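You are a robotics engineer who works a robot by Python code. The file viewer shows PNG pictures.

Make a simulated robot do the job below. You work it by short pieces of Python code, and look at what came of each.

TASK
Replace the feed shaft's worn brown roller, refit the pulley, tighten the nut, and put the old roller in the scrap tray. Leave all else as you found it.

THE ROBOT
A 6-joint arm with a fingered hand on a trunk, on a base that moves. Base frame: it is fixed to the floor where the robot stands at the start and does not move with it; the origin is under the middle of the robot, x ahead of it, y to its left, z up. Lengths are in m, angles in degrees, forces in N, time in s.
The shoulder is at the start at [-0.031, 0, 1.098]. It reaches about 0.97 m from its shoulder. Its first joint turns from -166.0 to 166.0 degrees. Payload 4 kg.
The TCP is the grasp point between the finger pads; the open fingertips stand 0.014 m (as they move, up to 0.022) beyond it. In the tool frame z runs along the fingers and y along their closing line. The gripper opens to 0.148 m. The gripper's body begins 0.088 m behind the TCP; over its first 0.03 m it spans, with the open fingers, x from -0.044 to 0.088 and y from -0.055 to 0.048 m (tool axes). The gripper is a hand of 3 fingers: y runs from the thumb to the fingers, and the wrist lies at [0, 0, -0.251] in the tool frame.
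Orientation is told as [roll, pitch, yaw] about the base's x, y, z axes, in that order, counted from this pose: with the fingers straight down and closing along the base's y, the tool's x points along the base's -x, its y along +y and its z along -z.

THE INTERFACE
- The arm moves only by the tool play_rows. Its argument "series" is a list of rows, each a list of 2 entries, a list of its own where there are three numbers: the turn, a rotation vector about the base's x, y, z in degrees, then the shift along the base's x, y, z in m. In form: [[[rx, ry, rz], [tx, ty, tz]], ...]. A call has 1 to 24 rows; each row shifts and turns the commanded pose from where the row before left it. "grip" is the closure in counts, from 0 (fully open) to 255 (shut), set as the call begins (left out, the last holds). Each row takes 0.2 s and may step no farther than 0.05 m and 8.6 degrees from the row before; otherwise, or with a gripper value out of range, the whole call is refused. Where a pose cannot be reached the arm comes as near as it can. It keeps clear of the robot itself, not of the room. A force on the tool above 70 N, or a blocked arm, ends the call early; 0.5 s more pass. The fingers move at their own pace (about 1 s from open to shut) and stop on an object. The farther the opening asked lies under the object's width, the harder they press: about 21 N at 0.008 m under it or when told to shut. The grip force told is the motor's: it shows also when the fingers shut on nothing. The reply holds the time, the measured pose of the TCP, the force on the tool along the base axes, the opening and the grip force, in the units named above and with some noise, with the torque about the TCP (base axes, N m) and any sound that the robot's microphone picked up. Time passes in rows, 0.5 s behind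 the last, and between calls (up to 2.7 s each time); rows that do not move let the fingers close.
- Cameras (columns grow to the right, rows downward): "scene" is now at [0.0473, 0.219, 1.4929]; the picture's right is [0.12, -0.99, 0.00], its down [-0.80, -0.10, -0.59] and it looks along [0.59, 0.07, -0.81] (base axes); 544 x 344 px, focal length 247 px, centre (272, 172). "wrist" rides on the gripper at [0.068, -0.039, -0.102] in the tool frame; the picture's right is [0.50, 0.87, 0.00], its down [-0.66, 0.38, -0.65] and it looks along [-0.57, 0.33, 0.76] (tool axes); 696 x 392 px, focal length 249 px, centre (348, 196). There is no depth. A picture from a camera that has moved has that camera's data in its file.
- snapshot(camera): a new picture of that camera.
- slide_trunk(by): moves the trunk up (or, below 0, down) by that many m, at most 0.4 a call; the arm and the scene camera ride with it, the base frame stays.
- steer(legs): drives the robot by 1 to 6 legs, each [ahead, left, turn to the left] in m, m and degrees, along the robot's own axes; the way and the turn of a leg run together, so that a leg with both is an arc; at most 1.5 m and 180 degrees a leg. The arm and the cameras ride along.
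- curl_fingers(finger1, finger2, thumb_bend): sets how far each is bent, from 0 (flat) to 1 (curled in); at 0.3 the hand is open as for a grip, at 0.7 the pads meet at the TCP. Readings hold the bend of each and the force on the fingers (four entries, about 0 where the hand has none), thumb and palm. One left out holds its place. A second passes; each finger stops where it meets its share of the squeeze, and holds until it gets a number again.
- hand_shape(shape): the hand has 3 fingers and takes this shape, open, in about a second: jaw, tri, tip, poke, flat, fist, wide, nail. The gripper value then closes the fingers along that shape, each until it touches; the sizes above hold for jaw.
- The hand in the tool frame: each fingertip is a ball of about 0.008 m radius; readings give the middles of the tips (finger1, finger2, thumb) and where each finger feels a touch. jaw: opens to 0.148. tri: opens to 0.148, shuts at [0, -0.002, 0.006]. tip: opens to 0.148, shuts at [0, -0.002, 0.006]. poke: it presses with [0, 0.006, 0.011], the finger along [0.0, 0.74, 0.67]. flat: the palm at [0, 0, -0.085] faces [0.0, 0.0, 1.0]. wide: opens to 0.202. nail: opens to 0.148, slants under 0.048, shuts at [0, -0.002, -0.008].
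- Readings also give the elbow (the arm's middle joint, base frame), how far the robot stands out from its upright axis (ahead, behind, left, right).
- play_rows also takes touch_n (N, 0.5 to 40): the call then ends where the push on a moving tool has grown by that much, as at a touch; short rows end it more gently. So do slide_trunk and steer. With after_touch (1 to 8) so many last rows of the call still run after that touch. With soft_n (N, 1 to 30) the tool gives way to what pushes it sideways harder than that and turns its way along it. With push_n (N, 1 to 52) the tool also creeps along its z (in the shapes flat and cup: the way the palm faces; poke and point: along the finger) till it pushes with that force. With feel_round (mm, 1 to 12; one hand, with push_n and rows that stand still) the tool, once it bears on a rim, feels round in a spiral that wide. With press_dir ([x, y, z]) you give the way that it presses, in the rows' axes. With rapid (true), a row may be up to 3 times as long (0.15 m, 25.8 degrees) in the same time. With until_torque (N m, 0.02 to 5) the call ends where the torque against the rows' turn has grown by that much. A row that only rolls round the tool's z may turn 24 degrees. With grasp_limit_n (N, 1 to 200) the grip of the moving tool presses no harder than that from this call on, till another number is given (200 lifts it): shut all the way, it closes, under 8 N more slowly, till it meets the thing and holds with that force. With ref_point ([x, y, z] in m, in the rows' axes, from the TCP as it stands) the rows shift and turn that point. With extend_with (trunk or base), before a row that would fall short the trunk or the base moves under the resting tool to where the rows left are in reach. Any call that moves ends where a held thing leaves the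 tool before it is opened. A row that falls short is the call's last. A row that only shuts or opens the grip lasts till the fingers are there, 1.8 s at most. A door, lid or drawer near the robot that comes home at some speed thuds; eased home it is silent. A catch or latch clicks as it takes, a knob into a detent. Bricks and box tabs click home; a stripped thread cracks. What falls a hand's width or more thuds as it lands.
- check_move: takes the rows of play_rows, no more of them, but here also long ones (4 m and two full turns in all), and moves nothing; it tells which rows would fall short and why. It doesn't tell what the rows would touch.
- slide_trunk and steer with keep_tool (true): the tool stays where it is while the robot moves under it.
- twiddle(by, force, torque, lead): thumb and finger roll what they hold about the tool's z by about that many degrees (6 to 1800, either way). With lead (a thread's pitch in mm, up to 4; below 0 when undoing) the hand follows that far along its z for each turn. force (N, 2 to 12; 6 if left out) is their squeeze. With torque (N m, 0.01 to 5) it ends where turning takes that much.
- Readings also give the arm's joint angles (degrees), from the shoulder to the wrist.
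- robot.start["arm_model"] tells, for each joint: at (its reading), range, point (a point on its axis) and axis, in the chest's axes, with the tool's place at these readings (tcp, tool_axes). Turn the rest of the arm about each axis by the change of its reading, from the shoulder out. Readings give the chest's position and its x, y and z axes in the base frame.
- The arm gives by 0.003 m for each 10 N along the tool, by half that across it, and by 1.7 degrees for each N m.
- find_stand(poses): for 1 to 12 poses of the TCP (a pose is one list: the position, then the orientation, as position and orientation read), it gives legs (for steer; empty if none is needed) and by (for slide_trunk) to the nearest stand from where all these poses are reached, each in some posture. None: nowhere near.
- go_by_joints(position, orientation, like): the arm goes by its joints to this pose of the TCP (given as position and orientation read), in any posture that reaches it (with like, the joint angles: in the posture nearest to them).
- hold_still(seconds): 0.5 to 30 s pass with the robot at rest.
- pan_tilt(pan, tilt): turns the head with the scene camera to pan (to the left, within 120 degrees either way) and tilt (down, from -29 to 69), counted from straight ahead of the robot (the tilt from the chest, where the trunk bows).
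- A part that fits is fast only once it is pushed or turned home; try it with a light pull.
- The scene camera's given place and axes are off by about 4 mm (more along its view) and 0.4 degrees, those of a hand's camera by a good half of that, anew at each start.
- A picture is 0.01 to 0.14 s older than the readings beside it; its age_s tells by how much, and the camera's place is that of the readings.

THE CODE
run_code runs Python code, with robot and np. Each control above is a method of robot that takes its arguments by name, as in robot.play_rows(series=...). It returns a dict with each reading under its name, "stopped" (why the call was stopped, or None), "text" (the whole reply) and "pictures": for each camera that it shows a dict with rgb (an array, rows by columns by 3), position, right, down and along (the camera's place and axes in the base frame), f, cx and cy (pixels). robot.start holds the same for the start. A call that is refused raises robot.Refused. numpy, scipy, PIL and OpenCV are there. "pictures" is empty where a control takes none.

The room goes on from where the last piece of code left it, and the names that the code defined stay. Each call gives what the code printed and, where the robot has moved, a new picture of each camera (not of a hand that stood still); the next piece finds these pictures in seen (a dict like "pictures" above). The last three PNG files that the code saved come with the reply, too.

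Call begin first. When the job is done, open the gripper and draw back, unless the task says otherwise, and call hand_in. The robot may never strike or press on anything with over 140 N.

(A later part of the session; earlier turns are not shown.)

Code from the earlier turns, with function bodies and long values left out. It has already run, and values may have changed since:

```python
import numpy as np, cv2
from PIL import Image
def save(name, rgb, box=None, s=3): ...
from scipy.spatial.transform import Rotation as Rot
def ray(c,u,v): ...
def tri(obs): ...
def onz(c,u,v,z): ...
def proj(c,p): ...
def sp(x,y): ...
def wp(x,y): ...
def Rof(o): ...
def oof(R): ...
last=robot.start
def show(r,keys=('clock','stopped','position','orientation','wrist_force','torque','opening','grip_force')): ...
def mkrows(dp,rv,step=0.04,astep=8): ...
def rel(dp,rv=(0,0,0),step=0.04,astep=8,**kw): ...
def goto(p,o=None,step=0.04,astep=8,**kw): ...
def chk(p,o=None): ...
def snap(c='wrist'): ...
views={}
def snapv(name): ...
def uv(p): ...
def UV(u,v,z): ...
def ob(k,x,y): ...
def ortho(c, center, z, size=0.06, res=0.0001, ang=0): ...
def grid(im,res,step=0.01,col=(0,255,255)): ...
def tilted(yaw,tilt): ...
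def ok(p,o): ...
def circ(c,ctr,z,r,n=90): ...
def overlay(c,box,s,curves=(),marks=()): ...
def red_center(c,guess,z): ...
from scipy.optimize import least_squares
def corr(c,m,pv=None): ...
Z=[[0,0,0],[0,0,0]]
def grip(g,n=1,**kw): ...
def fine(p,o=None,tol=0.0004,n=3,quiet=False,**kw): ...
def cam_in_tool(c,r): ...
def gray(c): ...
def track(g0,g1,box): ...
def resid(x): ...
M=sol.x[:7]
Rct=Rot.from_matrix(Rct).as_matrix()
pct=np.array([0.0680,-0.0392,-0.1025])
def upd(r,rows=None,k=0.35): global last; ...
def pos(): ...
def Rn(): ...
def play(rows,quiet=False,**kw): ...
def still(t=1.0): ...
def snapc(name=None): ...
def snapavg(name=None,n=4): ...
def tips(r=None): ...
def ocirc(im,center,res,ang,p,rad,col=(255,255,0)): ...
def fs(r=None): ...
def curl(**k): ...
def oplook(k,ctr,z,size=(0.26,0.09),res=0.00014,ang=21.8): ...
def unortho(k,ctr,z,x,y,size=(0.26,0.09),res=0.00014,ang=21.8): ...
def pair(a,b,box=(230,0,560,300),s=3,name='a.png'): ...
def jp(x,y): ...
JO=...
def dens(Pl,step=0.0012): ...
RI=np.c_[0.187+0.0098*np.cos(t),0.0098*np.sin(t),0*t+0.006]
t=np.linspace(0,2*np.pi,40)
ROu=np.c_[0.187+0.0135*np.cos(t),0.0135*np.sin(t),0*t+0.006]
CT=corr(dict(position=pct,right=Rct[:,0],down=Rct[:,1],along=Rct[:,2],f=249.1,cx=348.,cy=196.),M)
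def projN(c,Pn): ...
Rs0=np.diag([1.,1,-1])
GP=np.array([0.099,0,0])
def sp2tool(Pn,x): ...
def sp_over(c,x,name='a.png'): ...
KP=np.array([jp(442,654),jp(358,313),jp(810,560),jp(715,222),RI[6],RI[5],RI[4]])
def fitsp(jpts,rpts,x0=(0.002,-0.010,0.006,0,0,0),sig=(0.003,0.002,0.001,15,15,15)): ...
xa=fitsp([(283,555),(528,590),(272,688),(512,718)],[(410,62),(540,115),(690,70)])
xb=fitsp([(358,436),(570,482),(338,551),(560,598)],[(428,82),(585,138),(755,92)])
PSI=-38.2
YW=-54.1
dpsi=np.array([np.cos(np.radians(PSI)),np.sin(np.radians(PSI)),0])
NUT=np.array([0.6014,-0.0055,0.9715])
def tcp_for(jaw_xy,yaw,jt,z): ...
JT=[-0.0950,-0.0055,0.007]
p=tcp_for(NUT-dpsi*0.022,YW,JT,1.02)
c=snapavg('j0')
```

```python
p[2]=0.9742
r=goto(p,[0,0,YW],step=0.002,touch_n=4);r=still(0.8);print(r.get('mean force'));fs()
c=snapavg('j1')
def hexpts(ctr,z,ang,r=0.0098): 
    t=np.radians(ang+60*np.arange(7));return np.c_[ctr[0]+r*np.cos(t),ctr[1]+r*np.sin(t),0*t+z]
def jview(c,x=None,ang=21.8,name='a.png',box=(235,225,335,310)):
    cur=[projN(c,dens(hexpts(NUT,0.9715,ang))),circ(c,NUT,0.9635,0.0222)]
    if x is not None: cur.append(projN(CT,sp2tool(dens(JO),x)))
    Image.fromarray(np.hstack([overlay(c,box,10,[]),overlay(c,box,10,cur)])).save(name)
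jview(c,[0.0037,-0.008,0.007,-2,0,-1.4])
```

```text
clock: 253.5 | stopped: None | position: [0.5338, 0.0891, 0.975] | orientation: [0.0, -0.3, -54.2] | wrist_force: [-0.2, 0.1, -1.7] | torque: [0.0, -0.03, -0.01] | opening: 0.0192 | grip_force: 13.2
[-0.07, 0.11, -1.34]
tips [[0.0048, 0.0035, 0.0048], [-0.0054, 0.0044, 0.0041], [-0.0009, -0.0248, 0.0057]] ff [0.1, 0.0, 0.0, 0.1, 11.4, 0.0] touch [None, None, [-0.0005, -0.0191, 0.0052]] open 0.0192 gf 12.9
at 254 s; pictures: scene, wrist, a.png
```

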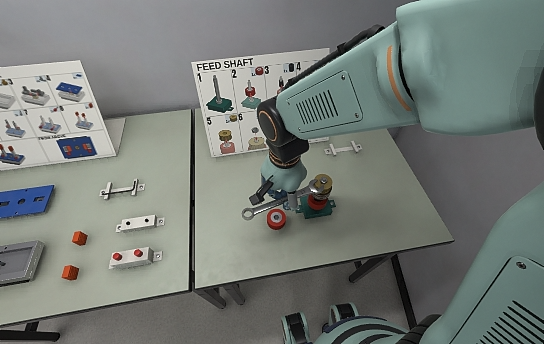

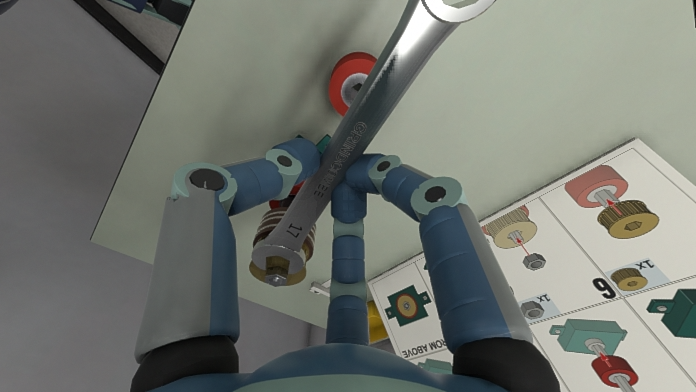

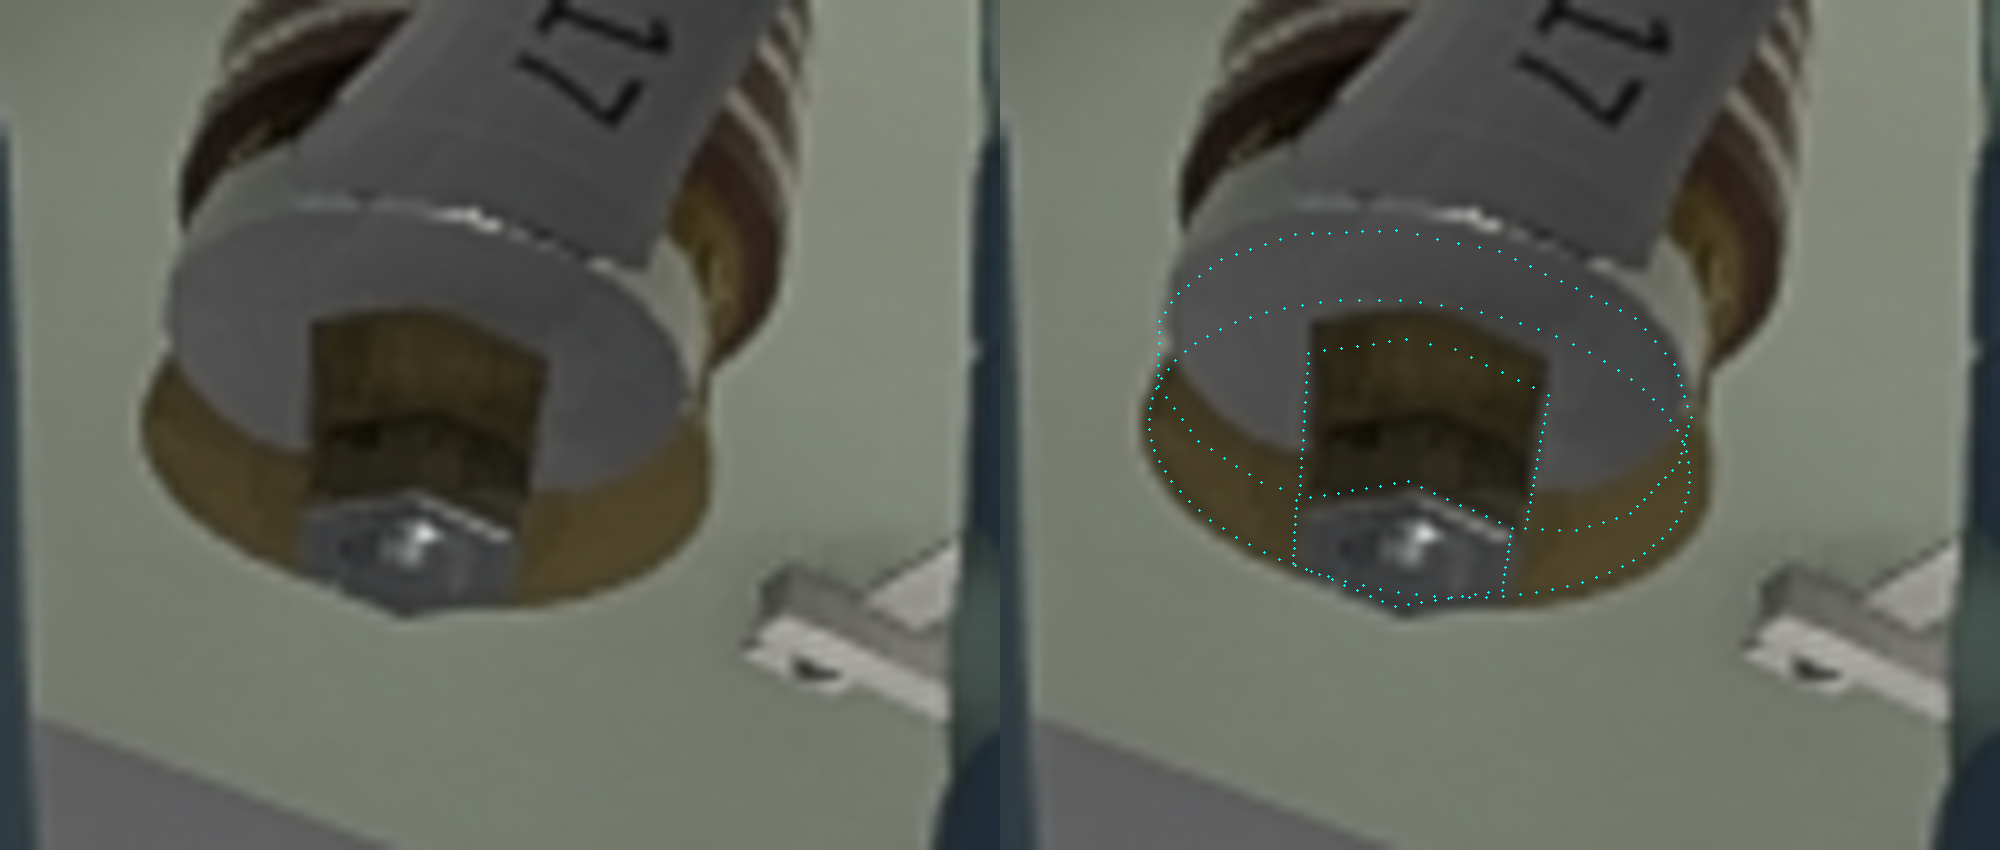

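```python
rel([0,0,-0.001])
r=rel(dpsi*0.024,step=0.0015,touch_n=4);r=still(0.8);print(r.get('mean force'));fs()
print(pos(),(pos()-p)@dpsi)
c=snapavg('j2');jview(c,[0.0037,-0.008,0.007,-2,0,-1.4])
```

```text
clock: 254.7 | stopped: None | position: [0.5342, 0.0879, 0.9745] | orientation: [0.0, -0.3, -54.2] | wrist_force: [1.4, 0.1, -0.9] | torque: [-0.03, -0.01, -0.01] | opening: 0.0192 | grip_force: 12.2
clock: 258.3 | stopped: None | position: [0.5526, 0.0732, 0.9741] | orientation: [0.0, -0.3, -54.2] | wrist_force: [-2.2, 2.1, -1.4] | torque: [0.0, -0.02, -0.01] | opening: 0.0187 | grip_force: 13.0
[-1.62, 2.15, -1.34]
tips [[0.0061, 0.0042, 0.0046], [-0.0054, 0.0044, 0.0041], [-0.0009, -0.0248, 0.0057]] ff [0.0, 0.1, 0.0, 0.1, 11.7, 0.0] touch [None, None, [-0.0002, -0.0188, 0.0047]] open 0.0187 gf 13.1
[0.55251845 0.07337802 0.97397592] 0.024665916417776587
at 259 s; pictures: scene, wrist, a.png
```

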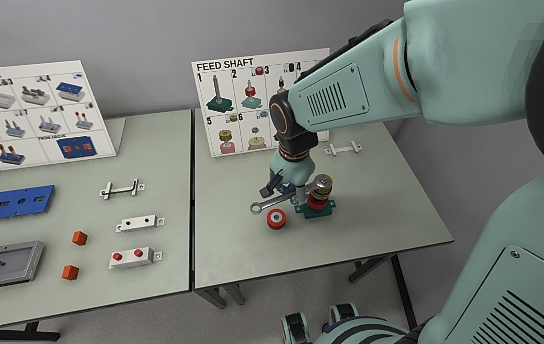

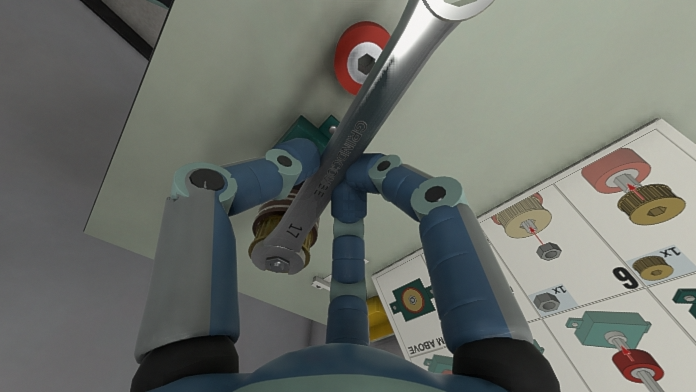

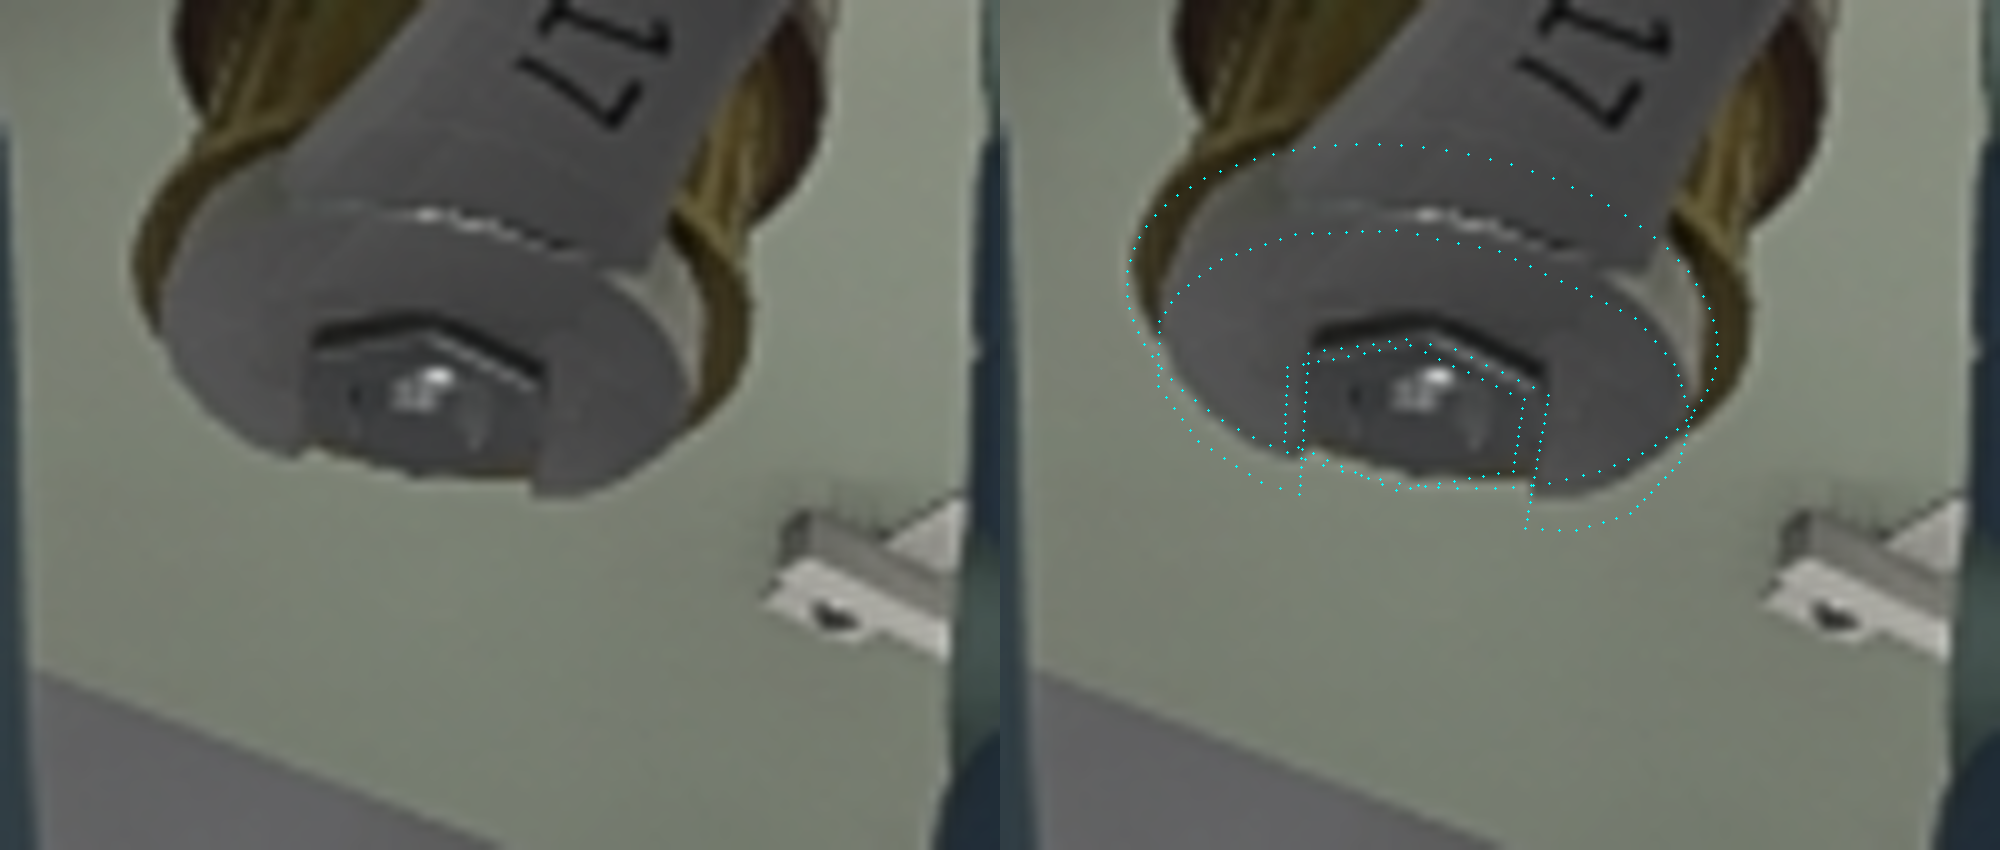

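```python
def arcrows(deg,n,ctr=None,dz=0):
    ctr=NUT if ctr is None else ctr
    p=pos();rows=[];R=Rot.from_rotvec([0,0,deg/n],degrees=True).as_matrix()
    for i in range(n):
        q=ctr+R@(p-ctr);d=q-p;d[2]=dz/n;rows.append([[0,0,deg/n],d.tolist()]);p=q
    return rows
def nut_torque(r):
    F=np.array(r.get('mean force') or r['wrist_force']);d=pos()-NUT;d[2]=0;e=d/np.linalg.norm(d);t=np.array([-e[1],e[0],0])
    return dict(T=round(float(np.cross(d,F)[2]+r['torque'][2]),2),Ft=round(float(F@t),1),Fr=round(float(F@e),1),Fz=F[2],Tz=r['torque'][2])
def turn(step,n,fmax=22,verbose=True,cb=None):
    for i in range(n):
        r=play(arcrows(step,2)+[Z]*3,quiet=True);q=nut_torque(r)
        print(round(oof(Rn())[2],1),q,r['fingertips'],r['finger forces'][:5:4],r.get('sound',''),r['stopped'] or '')
        if r['stopped'] or abs(q['Ft'])>fmax: break
    return r
r=turn(1.5,7,fmax=14)
c=snapavg('j3');jview(c,[0.0037,-0.008,0.007,-2,0,-1.4])
```

```text
-52.6 {'T': -0.06, 'Ft': 0.0, 'Fr': 2.0, 'Fz': np.float64(-1.25), 'Tz': -0.06} [[0.0061, 0.0042, 0.0046], [-0.0054, 0.0044, 0.0041], [-0.0009, -0.0248, 0.0057]] [0.2, 11.5]  
-51.2 {'T': -0.26, 'Ft': -2.1, 'Fr': 2.2, 'Fz': np.float64(-0.81), 'Tz': -0.06} [[0.0054, 0.0035, 0.0053], [-0.0054, 0.0044, 0.0041], [0.0, -0.0232, 0.0048]] [0.0, 10.9]  
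-49.6 {'T': -0.37, 'Ft': -4.0, 'Fr': 1.9, 'Fz': np.float64(-1.09), 'Tz': 0.0} [[0.0049, 0.0053, 0.0048], [-0.0052, 0.0047, 0.0049], [0.0, -0.0232, 0.0048]] [0.0, 10.0]  
-48.2 {'T': -0.79, 'Ft': -7.5, 'Fr': 2.1, 'Fz': np.float64(-1.12), 'Tz': -0.08} [[0.0049, 0.0059, 0.0048], [-0.0043, 0.0058, 0.005], [0.0001, -0.0229, 0.0057]] [0.0, 8.8]  
-46.7 {'T': -0.81, 'Ft': -7.7, 'Fr': 2.2, 'Fz': np.float64(-1.34), 'Tz': -0.09} [[0.0049, 0.0059, 0.0048], [-0.0057, 0.0064, 0.005], [0.0004, -0.0222, 0.0054]] [0.1, 8.9]  
-45.3 {'T': -0.76, 'Ft': -7.1, 'Fr': 3.0, 'Fz': np.float64(-1.56), 'Tz': -0.09} [[0.0047, 0.0054, 0.0054], [-0.0057, 0.0064, 0.005], [0.0004, -0.0222, 0.0054]] [0.1, 9.1]  
-43.7 {'T': -0.76, 'Ft': -7.3, 'Fr': 2.6, 'Fz': np.float64(-1.71), 'Tz': -0.07} [[0.0047, 0.0054, 0.0054], [-0.0057, 0.0064, 0.005], [0.0004, -0.0222, 0.0054]] [18.8, 8.8]
at 267 s; pictures: scene, wrist, a.png
```

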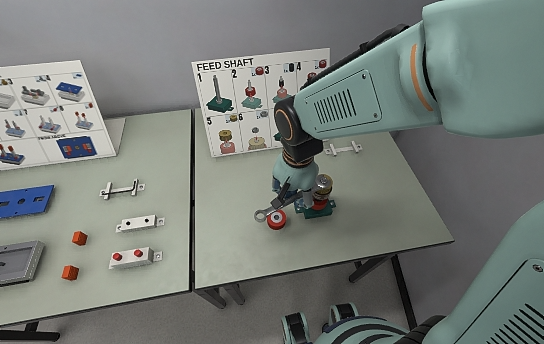

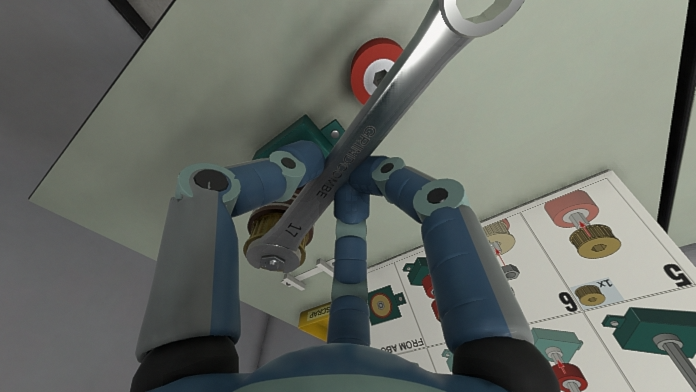

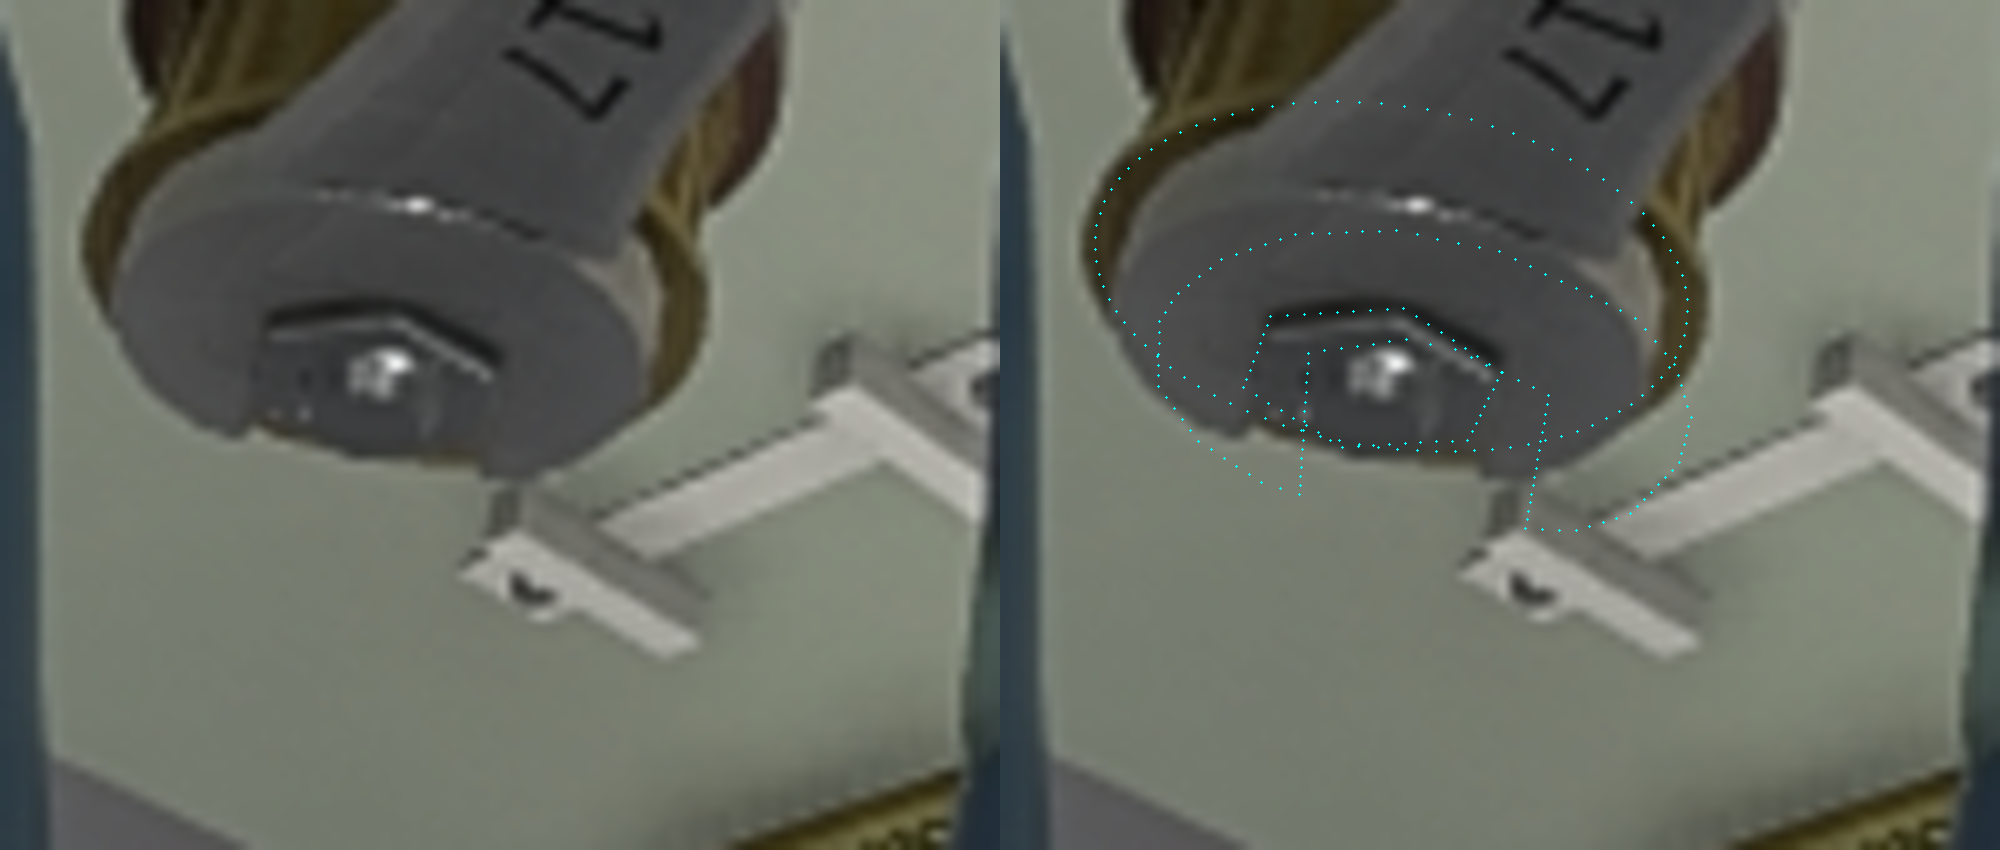

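```python
r=turn(4,10,fmax=16)
c=snapavg('j4');jview(c,None)
```

```text
-39.8 {'T': -0.73, 'Ft': -6.8, 'Fr': 2.5, 'Fz': np.float64(-1.02), 'Tz': -0.09} [[0.0047, 0.0054, 0.0054], [-0.0057, 0.0064, 0.005], [0.0004, -0.0222, 0.0054]] [0.0, 9.1]  
-35.8 {'T': -0.49, 'Ft': -4.9, 'Fr': 2.2, 'Fz': np.float64(-1.06), 'Tz': -0.03} [[0.0047, 0.0054, 0.0054], [-0.0054, 0.0064, 0.0046], [0.0004, -0.0222, 0.0054]] [0.0, 10.0]  
-31.7 {'T': -0.38, 'Ft': -3.6, 'Fr': 2.1, 'Fz': np.float64(-1.17), 'Tz': -0.04} [[0.0047, 0.0054, 0.0054], [-0.0054, 0.0064, 0.0046], [-0.0001, -0.0234, 0.0045]] [0.1, 10.7]  
-27.6 {'T': -0.19, 'Ft': -2.2, 'Fr': 0.5, 'Fz': np.float64(-1.05), 'Tz': 0.01} [[0.005, 0.0049, 0.0051], [-0.0063, 0.005, 0.0054], [-0.0001, -0.0234, 0.0045]] [0.0, 11.2]  
-23.6 {'T': -0.03, 'Ft': -0.3, 'Fr': -0.4, 'Fz': np.float64(-1.26), 'Tz': 0.0} [[0.005, 0.0049, 0.0051], [-0.0063, 0.005, 0.0054], [0.0001, -0.0238, 0.005]] [0.1, 11.6]  
-19.5 {'T': -0.02, 'Ft': 0.4, 'Fr': 0.6, 'Fz': np.float64(-1.22), 'Tz': -0.06} [[0.0049, 0.0042, 0.0053], [-0.0063, 0.005, 0.0054], [-0.0001, -0.0237, 0.0056]] [0.1, 12.0]  
-15.6 {'T': -0.01, 'Ft': -0.2, 'Fr': 0.4, 'Fz': np.float64(-1.26), 'Tz': 0.01} [[0.0049, 0.0042, 0.0053], [-0.0063, 0.005, 0.0054], [-0.0001, -0.0237, 0.0056]] [0.1, 11.8]  
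-11.5 {'T': -0.0, 'Ft': -0.0, 'Fr': 0.2, 'Fz': np.float64(-1.25), 'Tz': 0.0} [[0.0049, 0.0042, 0.0053], [-0.0063, 0.005, 0.0054], [-0.0001, -0.0237, 0.0056]] [0.1, 11.9]  
-7.6 {'T': 0.0, 'Ft': -0.4, 'Fr': -0.1, 'Fz': np.float64(-1.08), 'Tz': 0.04} [[0.0049, 0.0042, 0.0053], [-0.0063, 0.005, 0.0054], [-0.0001, -0.0237, 0.0056]] [0.1, 11.9]  
-3.7 {'T': 0.0, 'Ft': -0.2, 'Fr': 0.3, 'Fz': np.float64(-1.37), 'Tz': 0.02} [[0.0049, 0.0042, 0.0053], [-0.0066, 0.004, 0.0051], [-0.0001, -0.0237, 0.0056]] [0.0, 11.9]
at 278 s; pictures: scene, wrist, a.png
```

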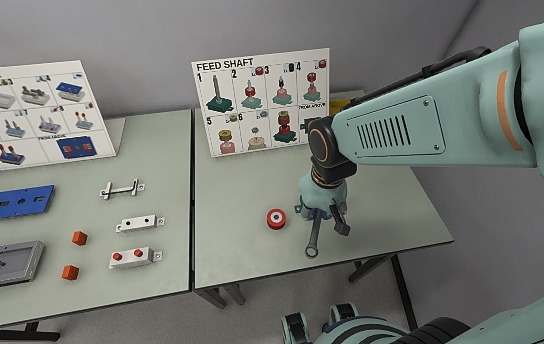

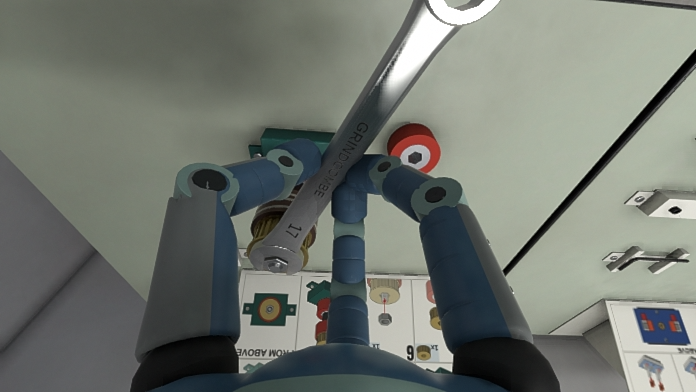

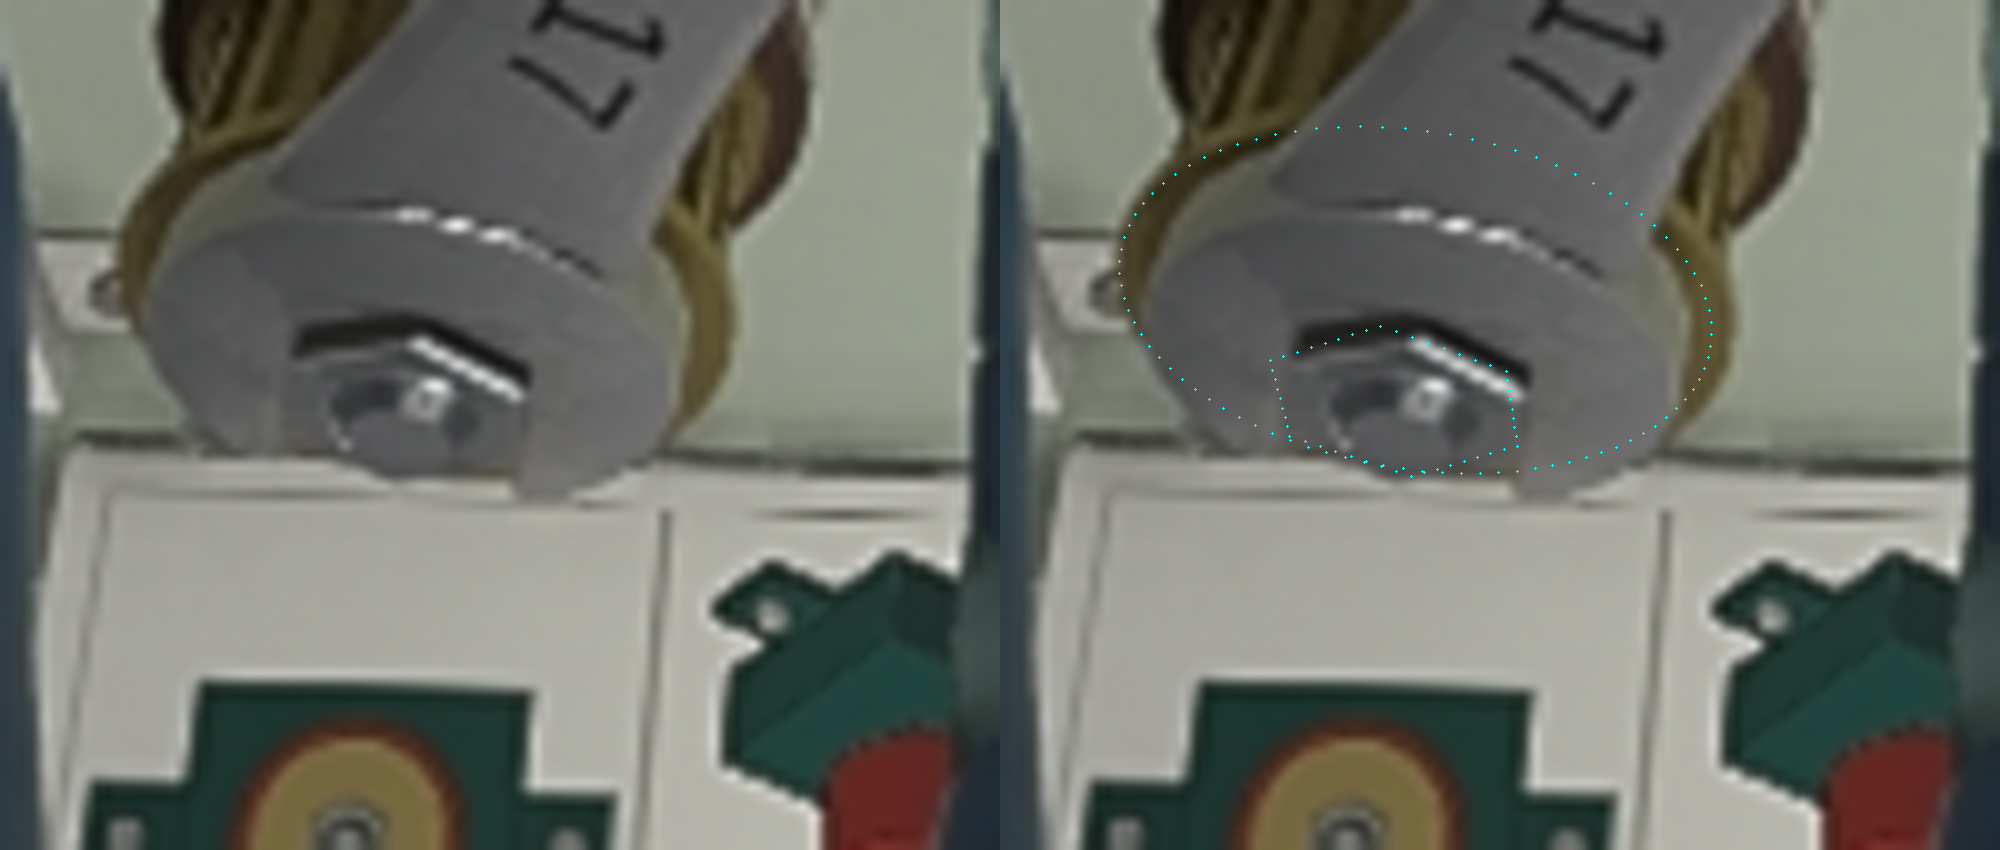

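```python
def dirv(a): return np.array([np.cos(np.radians(a)),np.sin(np.radians(a)),0])
r=rel(-dirv(oof(Rn())[2]+15.9)*0.024,step=0.003,touch_n=5);fs()
r=rel([0,0,0.045],step=0.01)
goto(UV(0.62,-0.36,1.02),[0,0,-68.6],step=0.015,astep=4)
REST=UV(0.7660,-0.3860,0.840)
goto(REST+[0,0,0.10],[0,0,-68.6],step=0.02)
goto(REST+[0,0,0.025],[0,0,-68.6],step=0.012);still(0.5);fs()
c=snapavg('r0')
```

```text
clock: 280.1 | stopped: None | position: [0.4849, 0.0023, 0.9744] | orientation: [0.2, -0.2, -3.7] | wrist_force: [0.1, -0.2, -1.4] | torque: [0.06, -0.02, -0.01] | opening: 0.0177 | grip_force: 12.7
tips [[0.0049, 0.0042, 0.0053], [-0.0066, 0.004, 0.0051], [-0.0001, -0.0237, 0.0056]] ff [0.0, 0.1, 0.0, 0.0, 11.9, 0.1] touch [None, None, [0.0, -0.0193, 0.0057]] open 0.0177 gf 12.7
clock: 281.6 | stopped: None | position: [0.4843, 0.0021, 1.0192] | orientation: [0.2, -0.2, -3.7] | wrist_force: [0.3, -0.3, -1.3] | torque: [0.03, -0.03, 0.01] | opening: 0.0177 | grip_force: 13.1
clock: 285.5 | stopped: None | position: [0.7103, -0.103, 1.0201] | orientation: [0.1, 0.1, -68.6] | wrist_force: [-0.3, -0.4, -2.4] | torque: [0.01, -0.04, 0.02] | opening: 0.0177 | grip_force: 13.3
clock: 287.6 | stopped: None | position: [0.8532, -0.0742, 0.9381] | orientation: [0.0, 0.1, -68.5] | wrist_force: [-0.1, -0.1, -1.5] | torque: [0.03, 0.01, 0.01] | opening: 0.0176 | grip_force: 13.2
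clock: 289.4 | stopped: None | position: [0.8545, -0.0735, 0.8666] | orientation: [0.2, 0.1, -68.5] | wrist_force: [0.2, -0.1, -1.8] | torque: [0.01, 0.0, -0.03] | opening: 0.0176 | grip_force: 13.1
tips [[0.0049, 0.0042, 0.0053], [-0.0066, 0.004, 0.0051], [-0.0001, -0.0237, 0.0056]] ff [0.1, 0.1, 0.0, 0.0, 11.7, 0.1] touch [None, None, [0.0, -0.019, 0.0062]] open 0.0176 gf 13.0
at 290 s; pictures: scene, wrist
```

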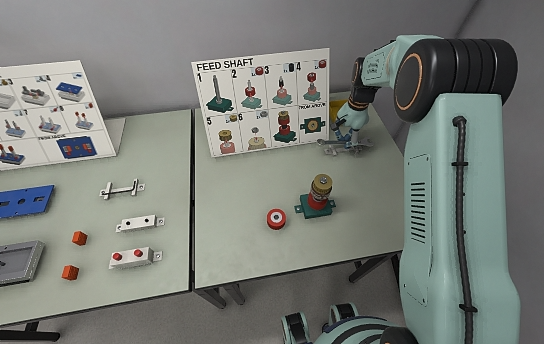

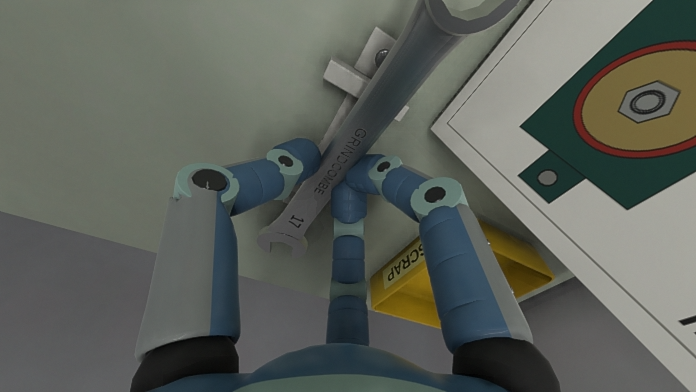

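```python
REST=UV(0.7660,-0.3878,0.8398)
goto(REST+[0,0,0.015],[0,0,-68.6],step=0.004)
r=goto(REST,[0,0,-68.6],step=0.0015,touch_n=4);r=still(0.8);print(r.get('mean force'))
c1=snapavg('r1')
r=grip(182,5);fs()
c=snapavg('r2');pair(c1,c)
r=rel([0,0,0.03],step=0.005)
```

```text
clock: 291.0 | stopped: None | position: [0.8544, -0.0762, 0.8544] | orientation: [-0.3, -0.1, -68.4] | wrist_force: [0.5, 1.1, -0.7] | torque: [0.01, 0.01, 0.01] | opening: 0.0176 | grip_force: 13.1
clock: 293.4 | stopped: None | position: [0.8542, -0.0756, 0.8402] | orientation: [-0.3, -0.2, -68.6] | wrist_force: [-0.8, 1.3, 0.4] | torque: [-0.02, -0.02, 0.01] | opening: 0.0177 | grip_force: 13.0
[0.17, 0.07, 0.56]
tips [[0.0251, 0.0155, 0.0056], [-0.0253, 0.0149, 0.0064], [0.0001, -0.0287, 0.0059]] ff [0.0, 0.0, 0.0, 0.0, 0.0, 0.0] touch None open 0.0422 gf 0.0
clock: 297.9 | stopped: None | position: [0.8534, -0.0759, 0.8698] | orientation: [-0.3, -0.2, -68.6] | wrist_force: [0.0, -0.7, 0.1] | torque: [0.01, 0.0, -0.02] | opening: 0.0422 | grip_force: 0.1
at 298 s; pictures: scene, wrist, a.png
```

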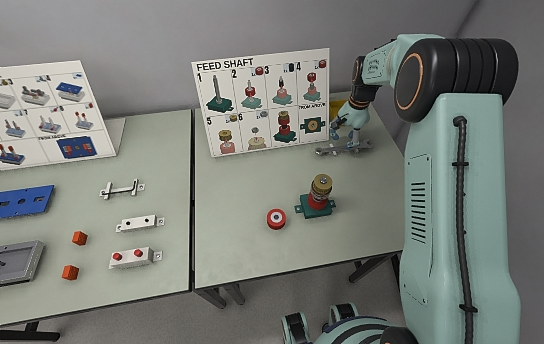

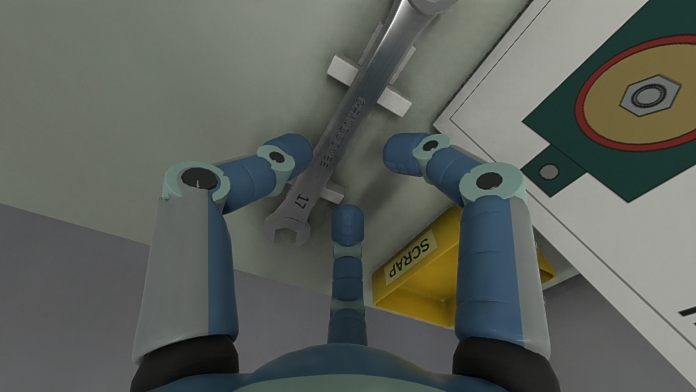

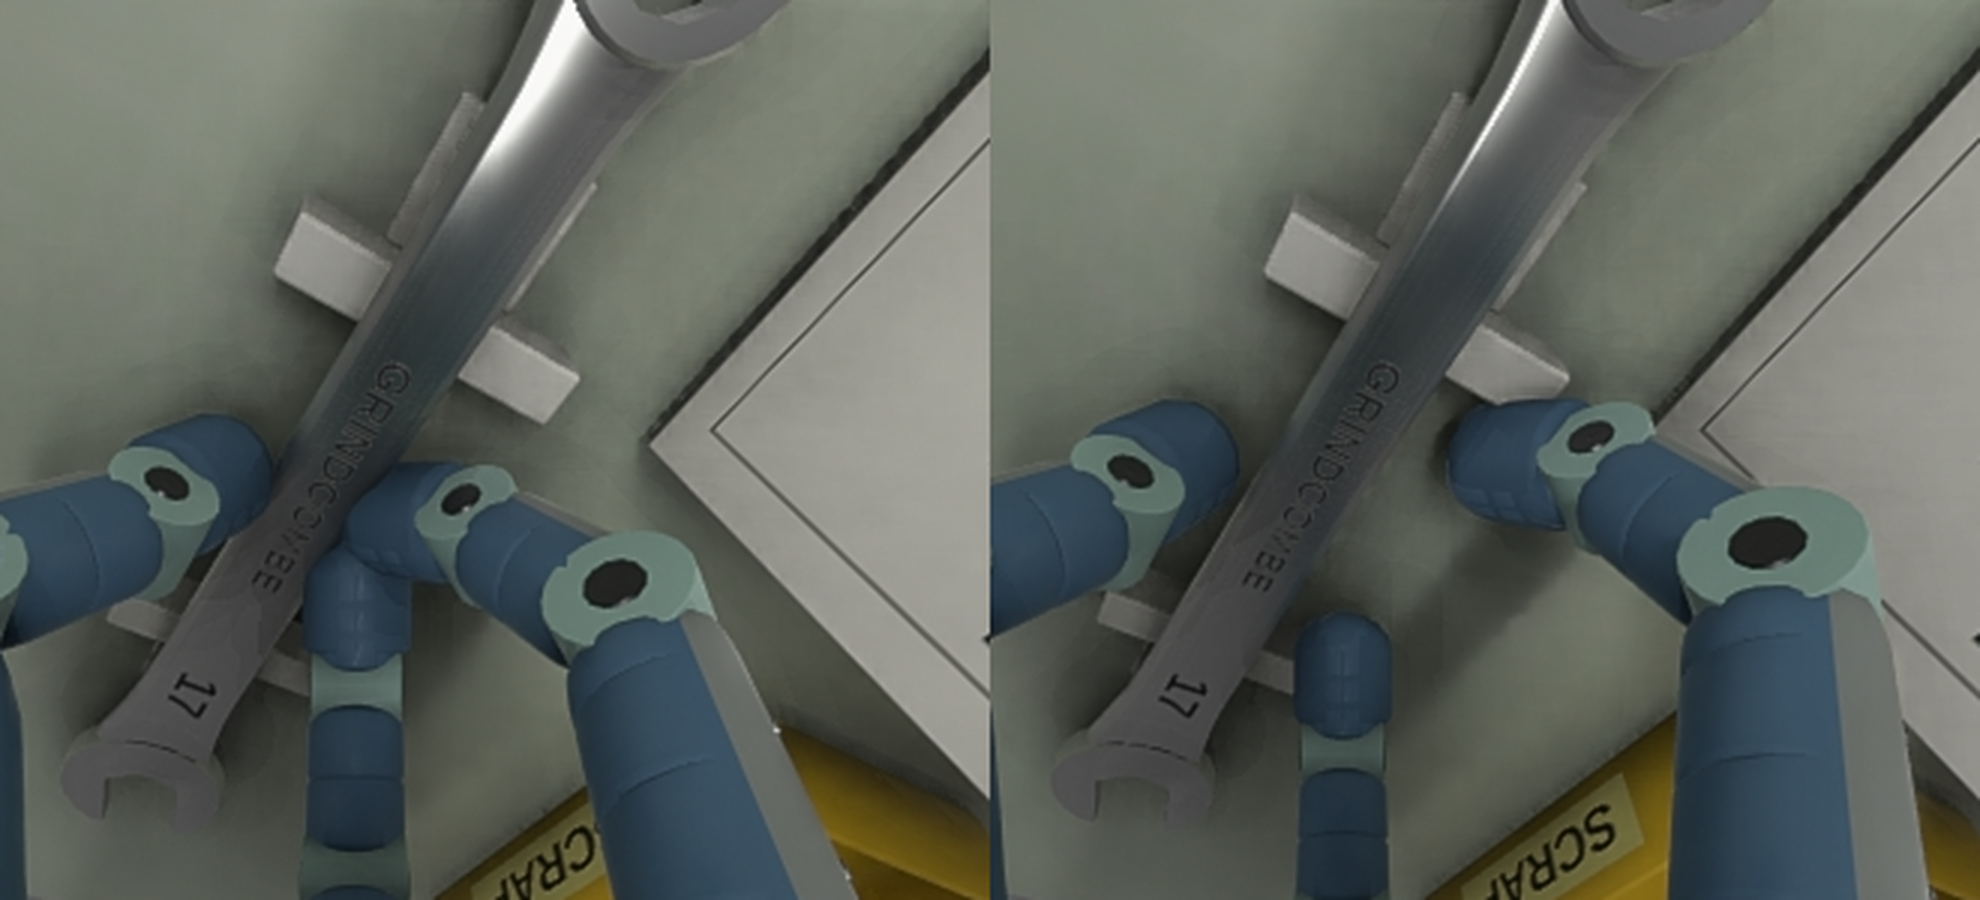

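```python
rel([0,0,0.15])
upd(robot.hand_shape(shape='tri'));grip(190,2)
goto(NUT+[0,0,0.06],[0,0,-110])
rel([0,0,0],[0,0,-120],astep=20)
goto(NUT+[0,0,0.025],[0,0,130],step=0.01);still(0.5)
def hexfit(c,ctr,z,r=0.0098,rng=0.002,res=0.00005,size=0.032,show=None,polarity=0):
    im=ortho(c,ctr,z,size,res,0);lab=cv2.GaussianBlur(cv2.cvtColor(im,cv2.COLOR_RGB2LAB).astype(np.float32),(0,0),3)
    gx=cv2.Sobel(lab,cv2.CV_32F,1,0);gy=cv2.Sobel(lab,cv2.CV_32F,0,1);n=im.shape[0]
    from scipy.ndimage import map_coordinates as mc
    W=np.array([1,2,2.])
    def pts_(x):
        a=np.radians(x[2]+60*np.arange(7));v=np.c_[x[0]+x[3]*np.cos(a),x[1]+x[3]*np.sin(a)]
        s=np.linspace(.15,.85,10)[:,None];P_=np.vstack([v[i]*(1-s)+v[i+1]*s for i in range(6)])
        na=np.repeat(a[:6]+np.pi/6,10)
        return n/2-P_[:,1]/res-.5,n/2-P_[:,0]/res-.5,-np.sin(na),-np.cos(na),v
    def sc(x):
        X,Y,nx,ny,_=pts_(x)
        g=np.array([(mc(gx[...,k],[Y,X],order=1)*nx+mc(gy[...,k],[Y,X],order=1)*ny)*W[k] for k in range(3)])
        return np.sqrt(np.linalg.norm(g,axis=0)).mean()
    best=max(((dx,dy,a,r*0.985) for dx in np.arange(-rng,rng+1e-6,0.0005) for dy in np.arange(-rng,rng+1e-6,0.0005) for a in range(0,60,4)),key=sc)
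    from scipy.optimize import minimize
    sca=np.array([1e-3,1e-3,5,1e-3])
    o=minimize(lambda y:-sc(y*sca)+0.5*((y[3]*1e-3-r*0.985)/0.0005)**2*0.2,np.array(best)/sca,method='Nelder-Mead',options=dict(initial_simplex=np.array(best)/sca+np.vstack([np.zeros(4),np.eye(4)*0.25])));x=o.x*sca
    if show:
        v=pts_(x)[4]
        for q in v: cv2.circle(im,(int(n/2-q[1]/res),int(n/2-q[0]/res)),3,(0,255,255),-1)
        Image.fromarray(grid(im,res)).save(show)
    return np.array([ctr[0]+x[0],ctr[1]+x[1]]),x[2]%60,x[3]
c=snapavg('n0');print(hexfit(c,NUT,0.9717,show='a.png'),pos(),last['joint angles'])
```

```text
clock: 299.2 | stopped: None | position: [0.8549, -0.0755, 1.0205] | orientation: [-0.3, -0.2, -68.6] | wrist_force: [0.3, 0.7, -0.6] | torque: [-0.01, -0.03, -0.02] | opening: 0.0422 | grip_force: 0.0
clock: 304.5 | stopped: None | position: [0.5999, -0.0045, 1.0316] | orientation: [0.2, 0.3, -109.9] | wrist_force: [0.5, -0.6, 0.7] | torque: [0.0, 0.03, -0.01] | opening: 0.0365 | grip_force: 0.1
clock: 306.1 | stopped: None | position: [0.6013, -0.0063, 1.0323] | orientation: [0.1, -0.2, 129.5] | wrist_force: [0.3, 0.1, -0.8] | torque: [-0.01, 0.0, -0.01] | opening: 0.0365 | grip_force: 0.0
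clock: 307.3 | stopped: None | position: [0.6001, -0.0058, 0.9951] | orientation: [0.1, -0.1, 129.9] | wrist_force: [0.0, -0.3, -0.4] | torque: [0.0, 0.03, -0.04] | opening: 0.0365 | grip_force: 0.0
(array([ 0.60180013, -0.0047    ]), np.float64(12.18472687936912), np.float64(0.009543347612840864)) [ 0.600665 -0.005675  0.99575 ] [-1.8, 2.7, 0.0, 122.1, -0.3, 46.4, 163.7]
at 308 s; pictures: scene, wrist, a.png
```

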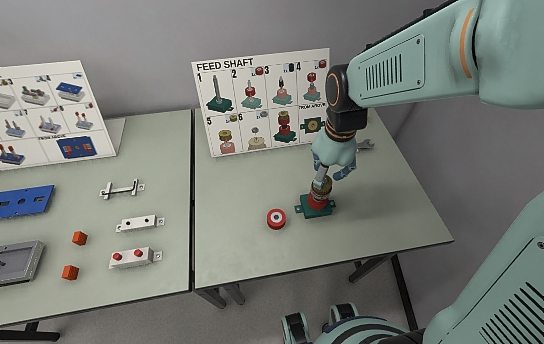

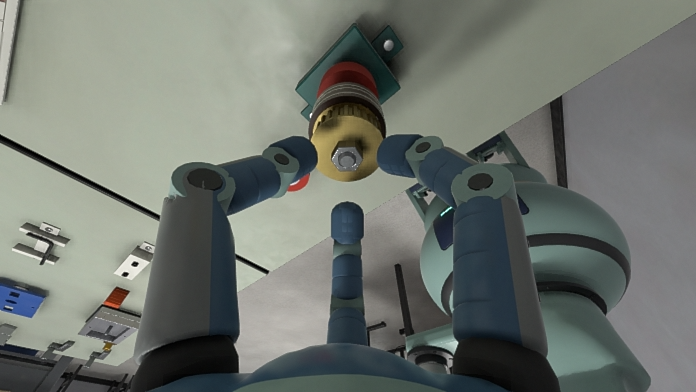

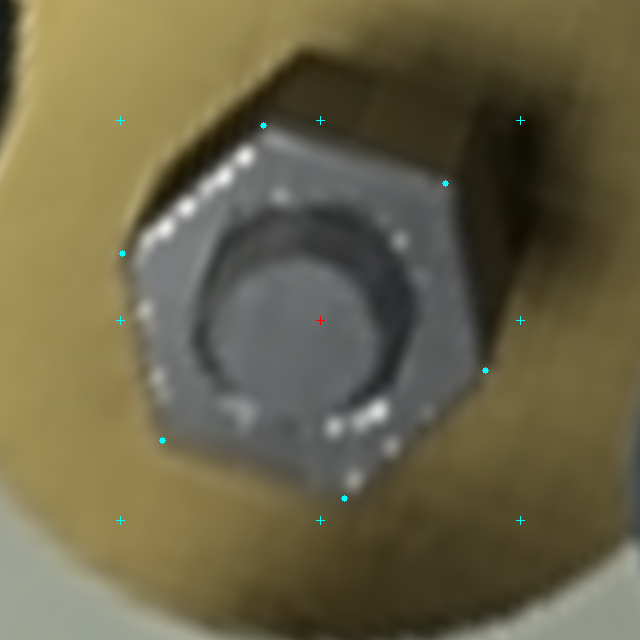

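```python
def tool_xy(c,pw):
    u,v=proj(c,pw);o,d=ray(CT,u,v);R=Rn();dz=(R@d)[2];oz=(pos()+R@o)[2];t=(pw[2]-oz)/dz
    return R@(o+d*t)     # offset from TCP in base axes
off=tool_xy(c,np.array([0.6018,-0.0047,0.9717]));print(off,pos()+off)
ctr=(pos()+off+NUT)/2
goto([ctr[0],ctr[1],0.986],[0,0,132.2],step=0.005)
r=goto([ctr[0],ctr[1],0.9797],[0,0,132.2],step=0.0015,touch_n=2.5);fs()
c1=snapavg('n1')
r=grip(255,8,grasp_limit_n=5);show(r);fs()
c=snapavg('n2');pair(c1,c,(288,120,408,240),8)
```

```text
[ 0.00054393  0.00015618 -0.02405   ] [ 0.60120893 -0.00551882  0.9717    ]
clock: 308.6 | stopped: None | position: [0.6017, -0.0063, 0.9864] | orientation: [0.1, 0.0, 132.4] | wrist_force: [-0.6, -1.0, 0.4] | torque: [0.0, -0.03, -0.03] | opening: 0.0365 | grip_force: 0.1
clock: 309.8 | stopped: None | position: [0.6013, -0.0048, 0.9798] | orientation: [0.1, 0.0, 132.3] | wrist_force: [-0.7, -0.3, 0.1] | torque: [-0.03, 0.0, 0.03] | opening: 0.0365 | grip_force: 0.1
tips [[0.0227, 0.0125, 0.0061], [-0.023, 0.0138, 0.0063], [-0.0003, -0.027, 0.0064]] ff [0.0, 0.0, 0.0, 0.0, 0.0, 0.0] touch None open 0.0365 gf 0.1
clock: 312.6 | stopped: None | position: [0.6021, -0.0061, 0.9836] | orientation: [0.0, 0.1, 132.3] | wrist_force: [1.9, -4.0, 7.3] | torque: [-0.04, -0.03, -0.02] | opening: 0.0114 | grip_force: 5.0
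tips [[0.0098, 0.004, 0.0039], [-0.0091, 0.0046, 0.004], [0.0, -0.0083, 0.0024]] ff [7.1, 3.4, 0.0, 0.1, 3.9, 0.1] touch [[0.0083, 0.0025, 0.0108], [-0.0071, 0.004, 0.0108], [-0.0011, -0.0091, 0.0112]] open 0.0114 gf 5.0
at 313 s; pictures: scene, wrist, a.png
```

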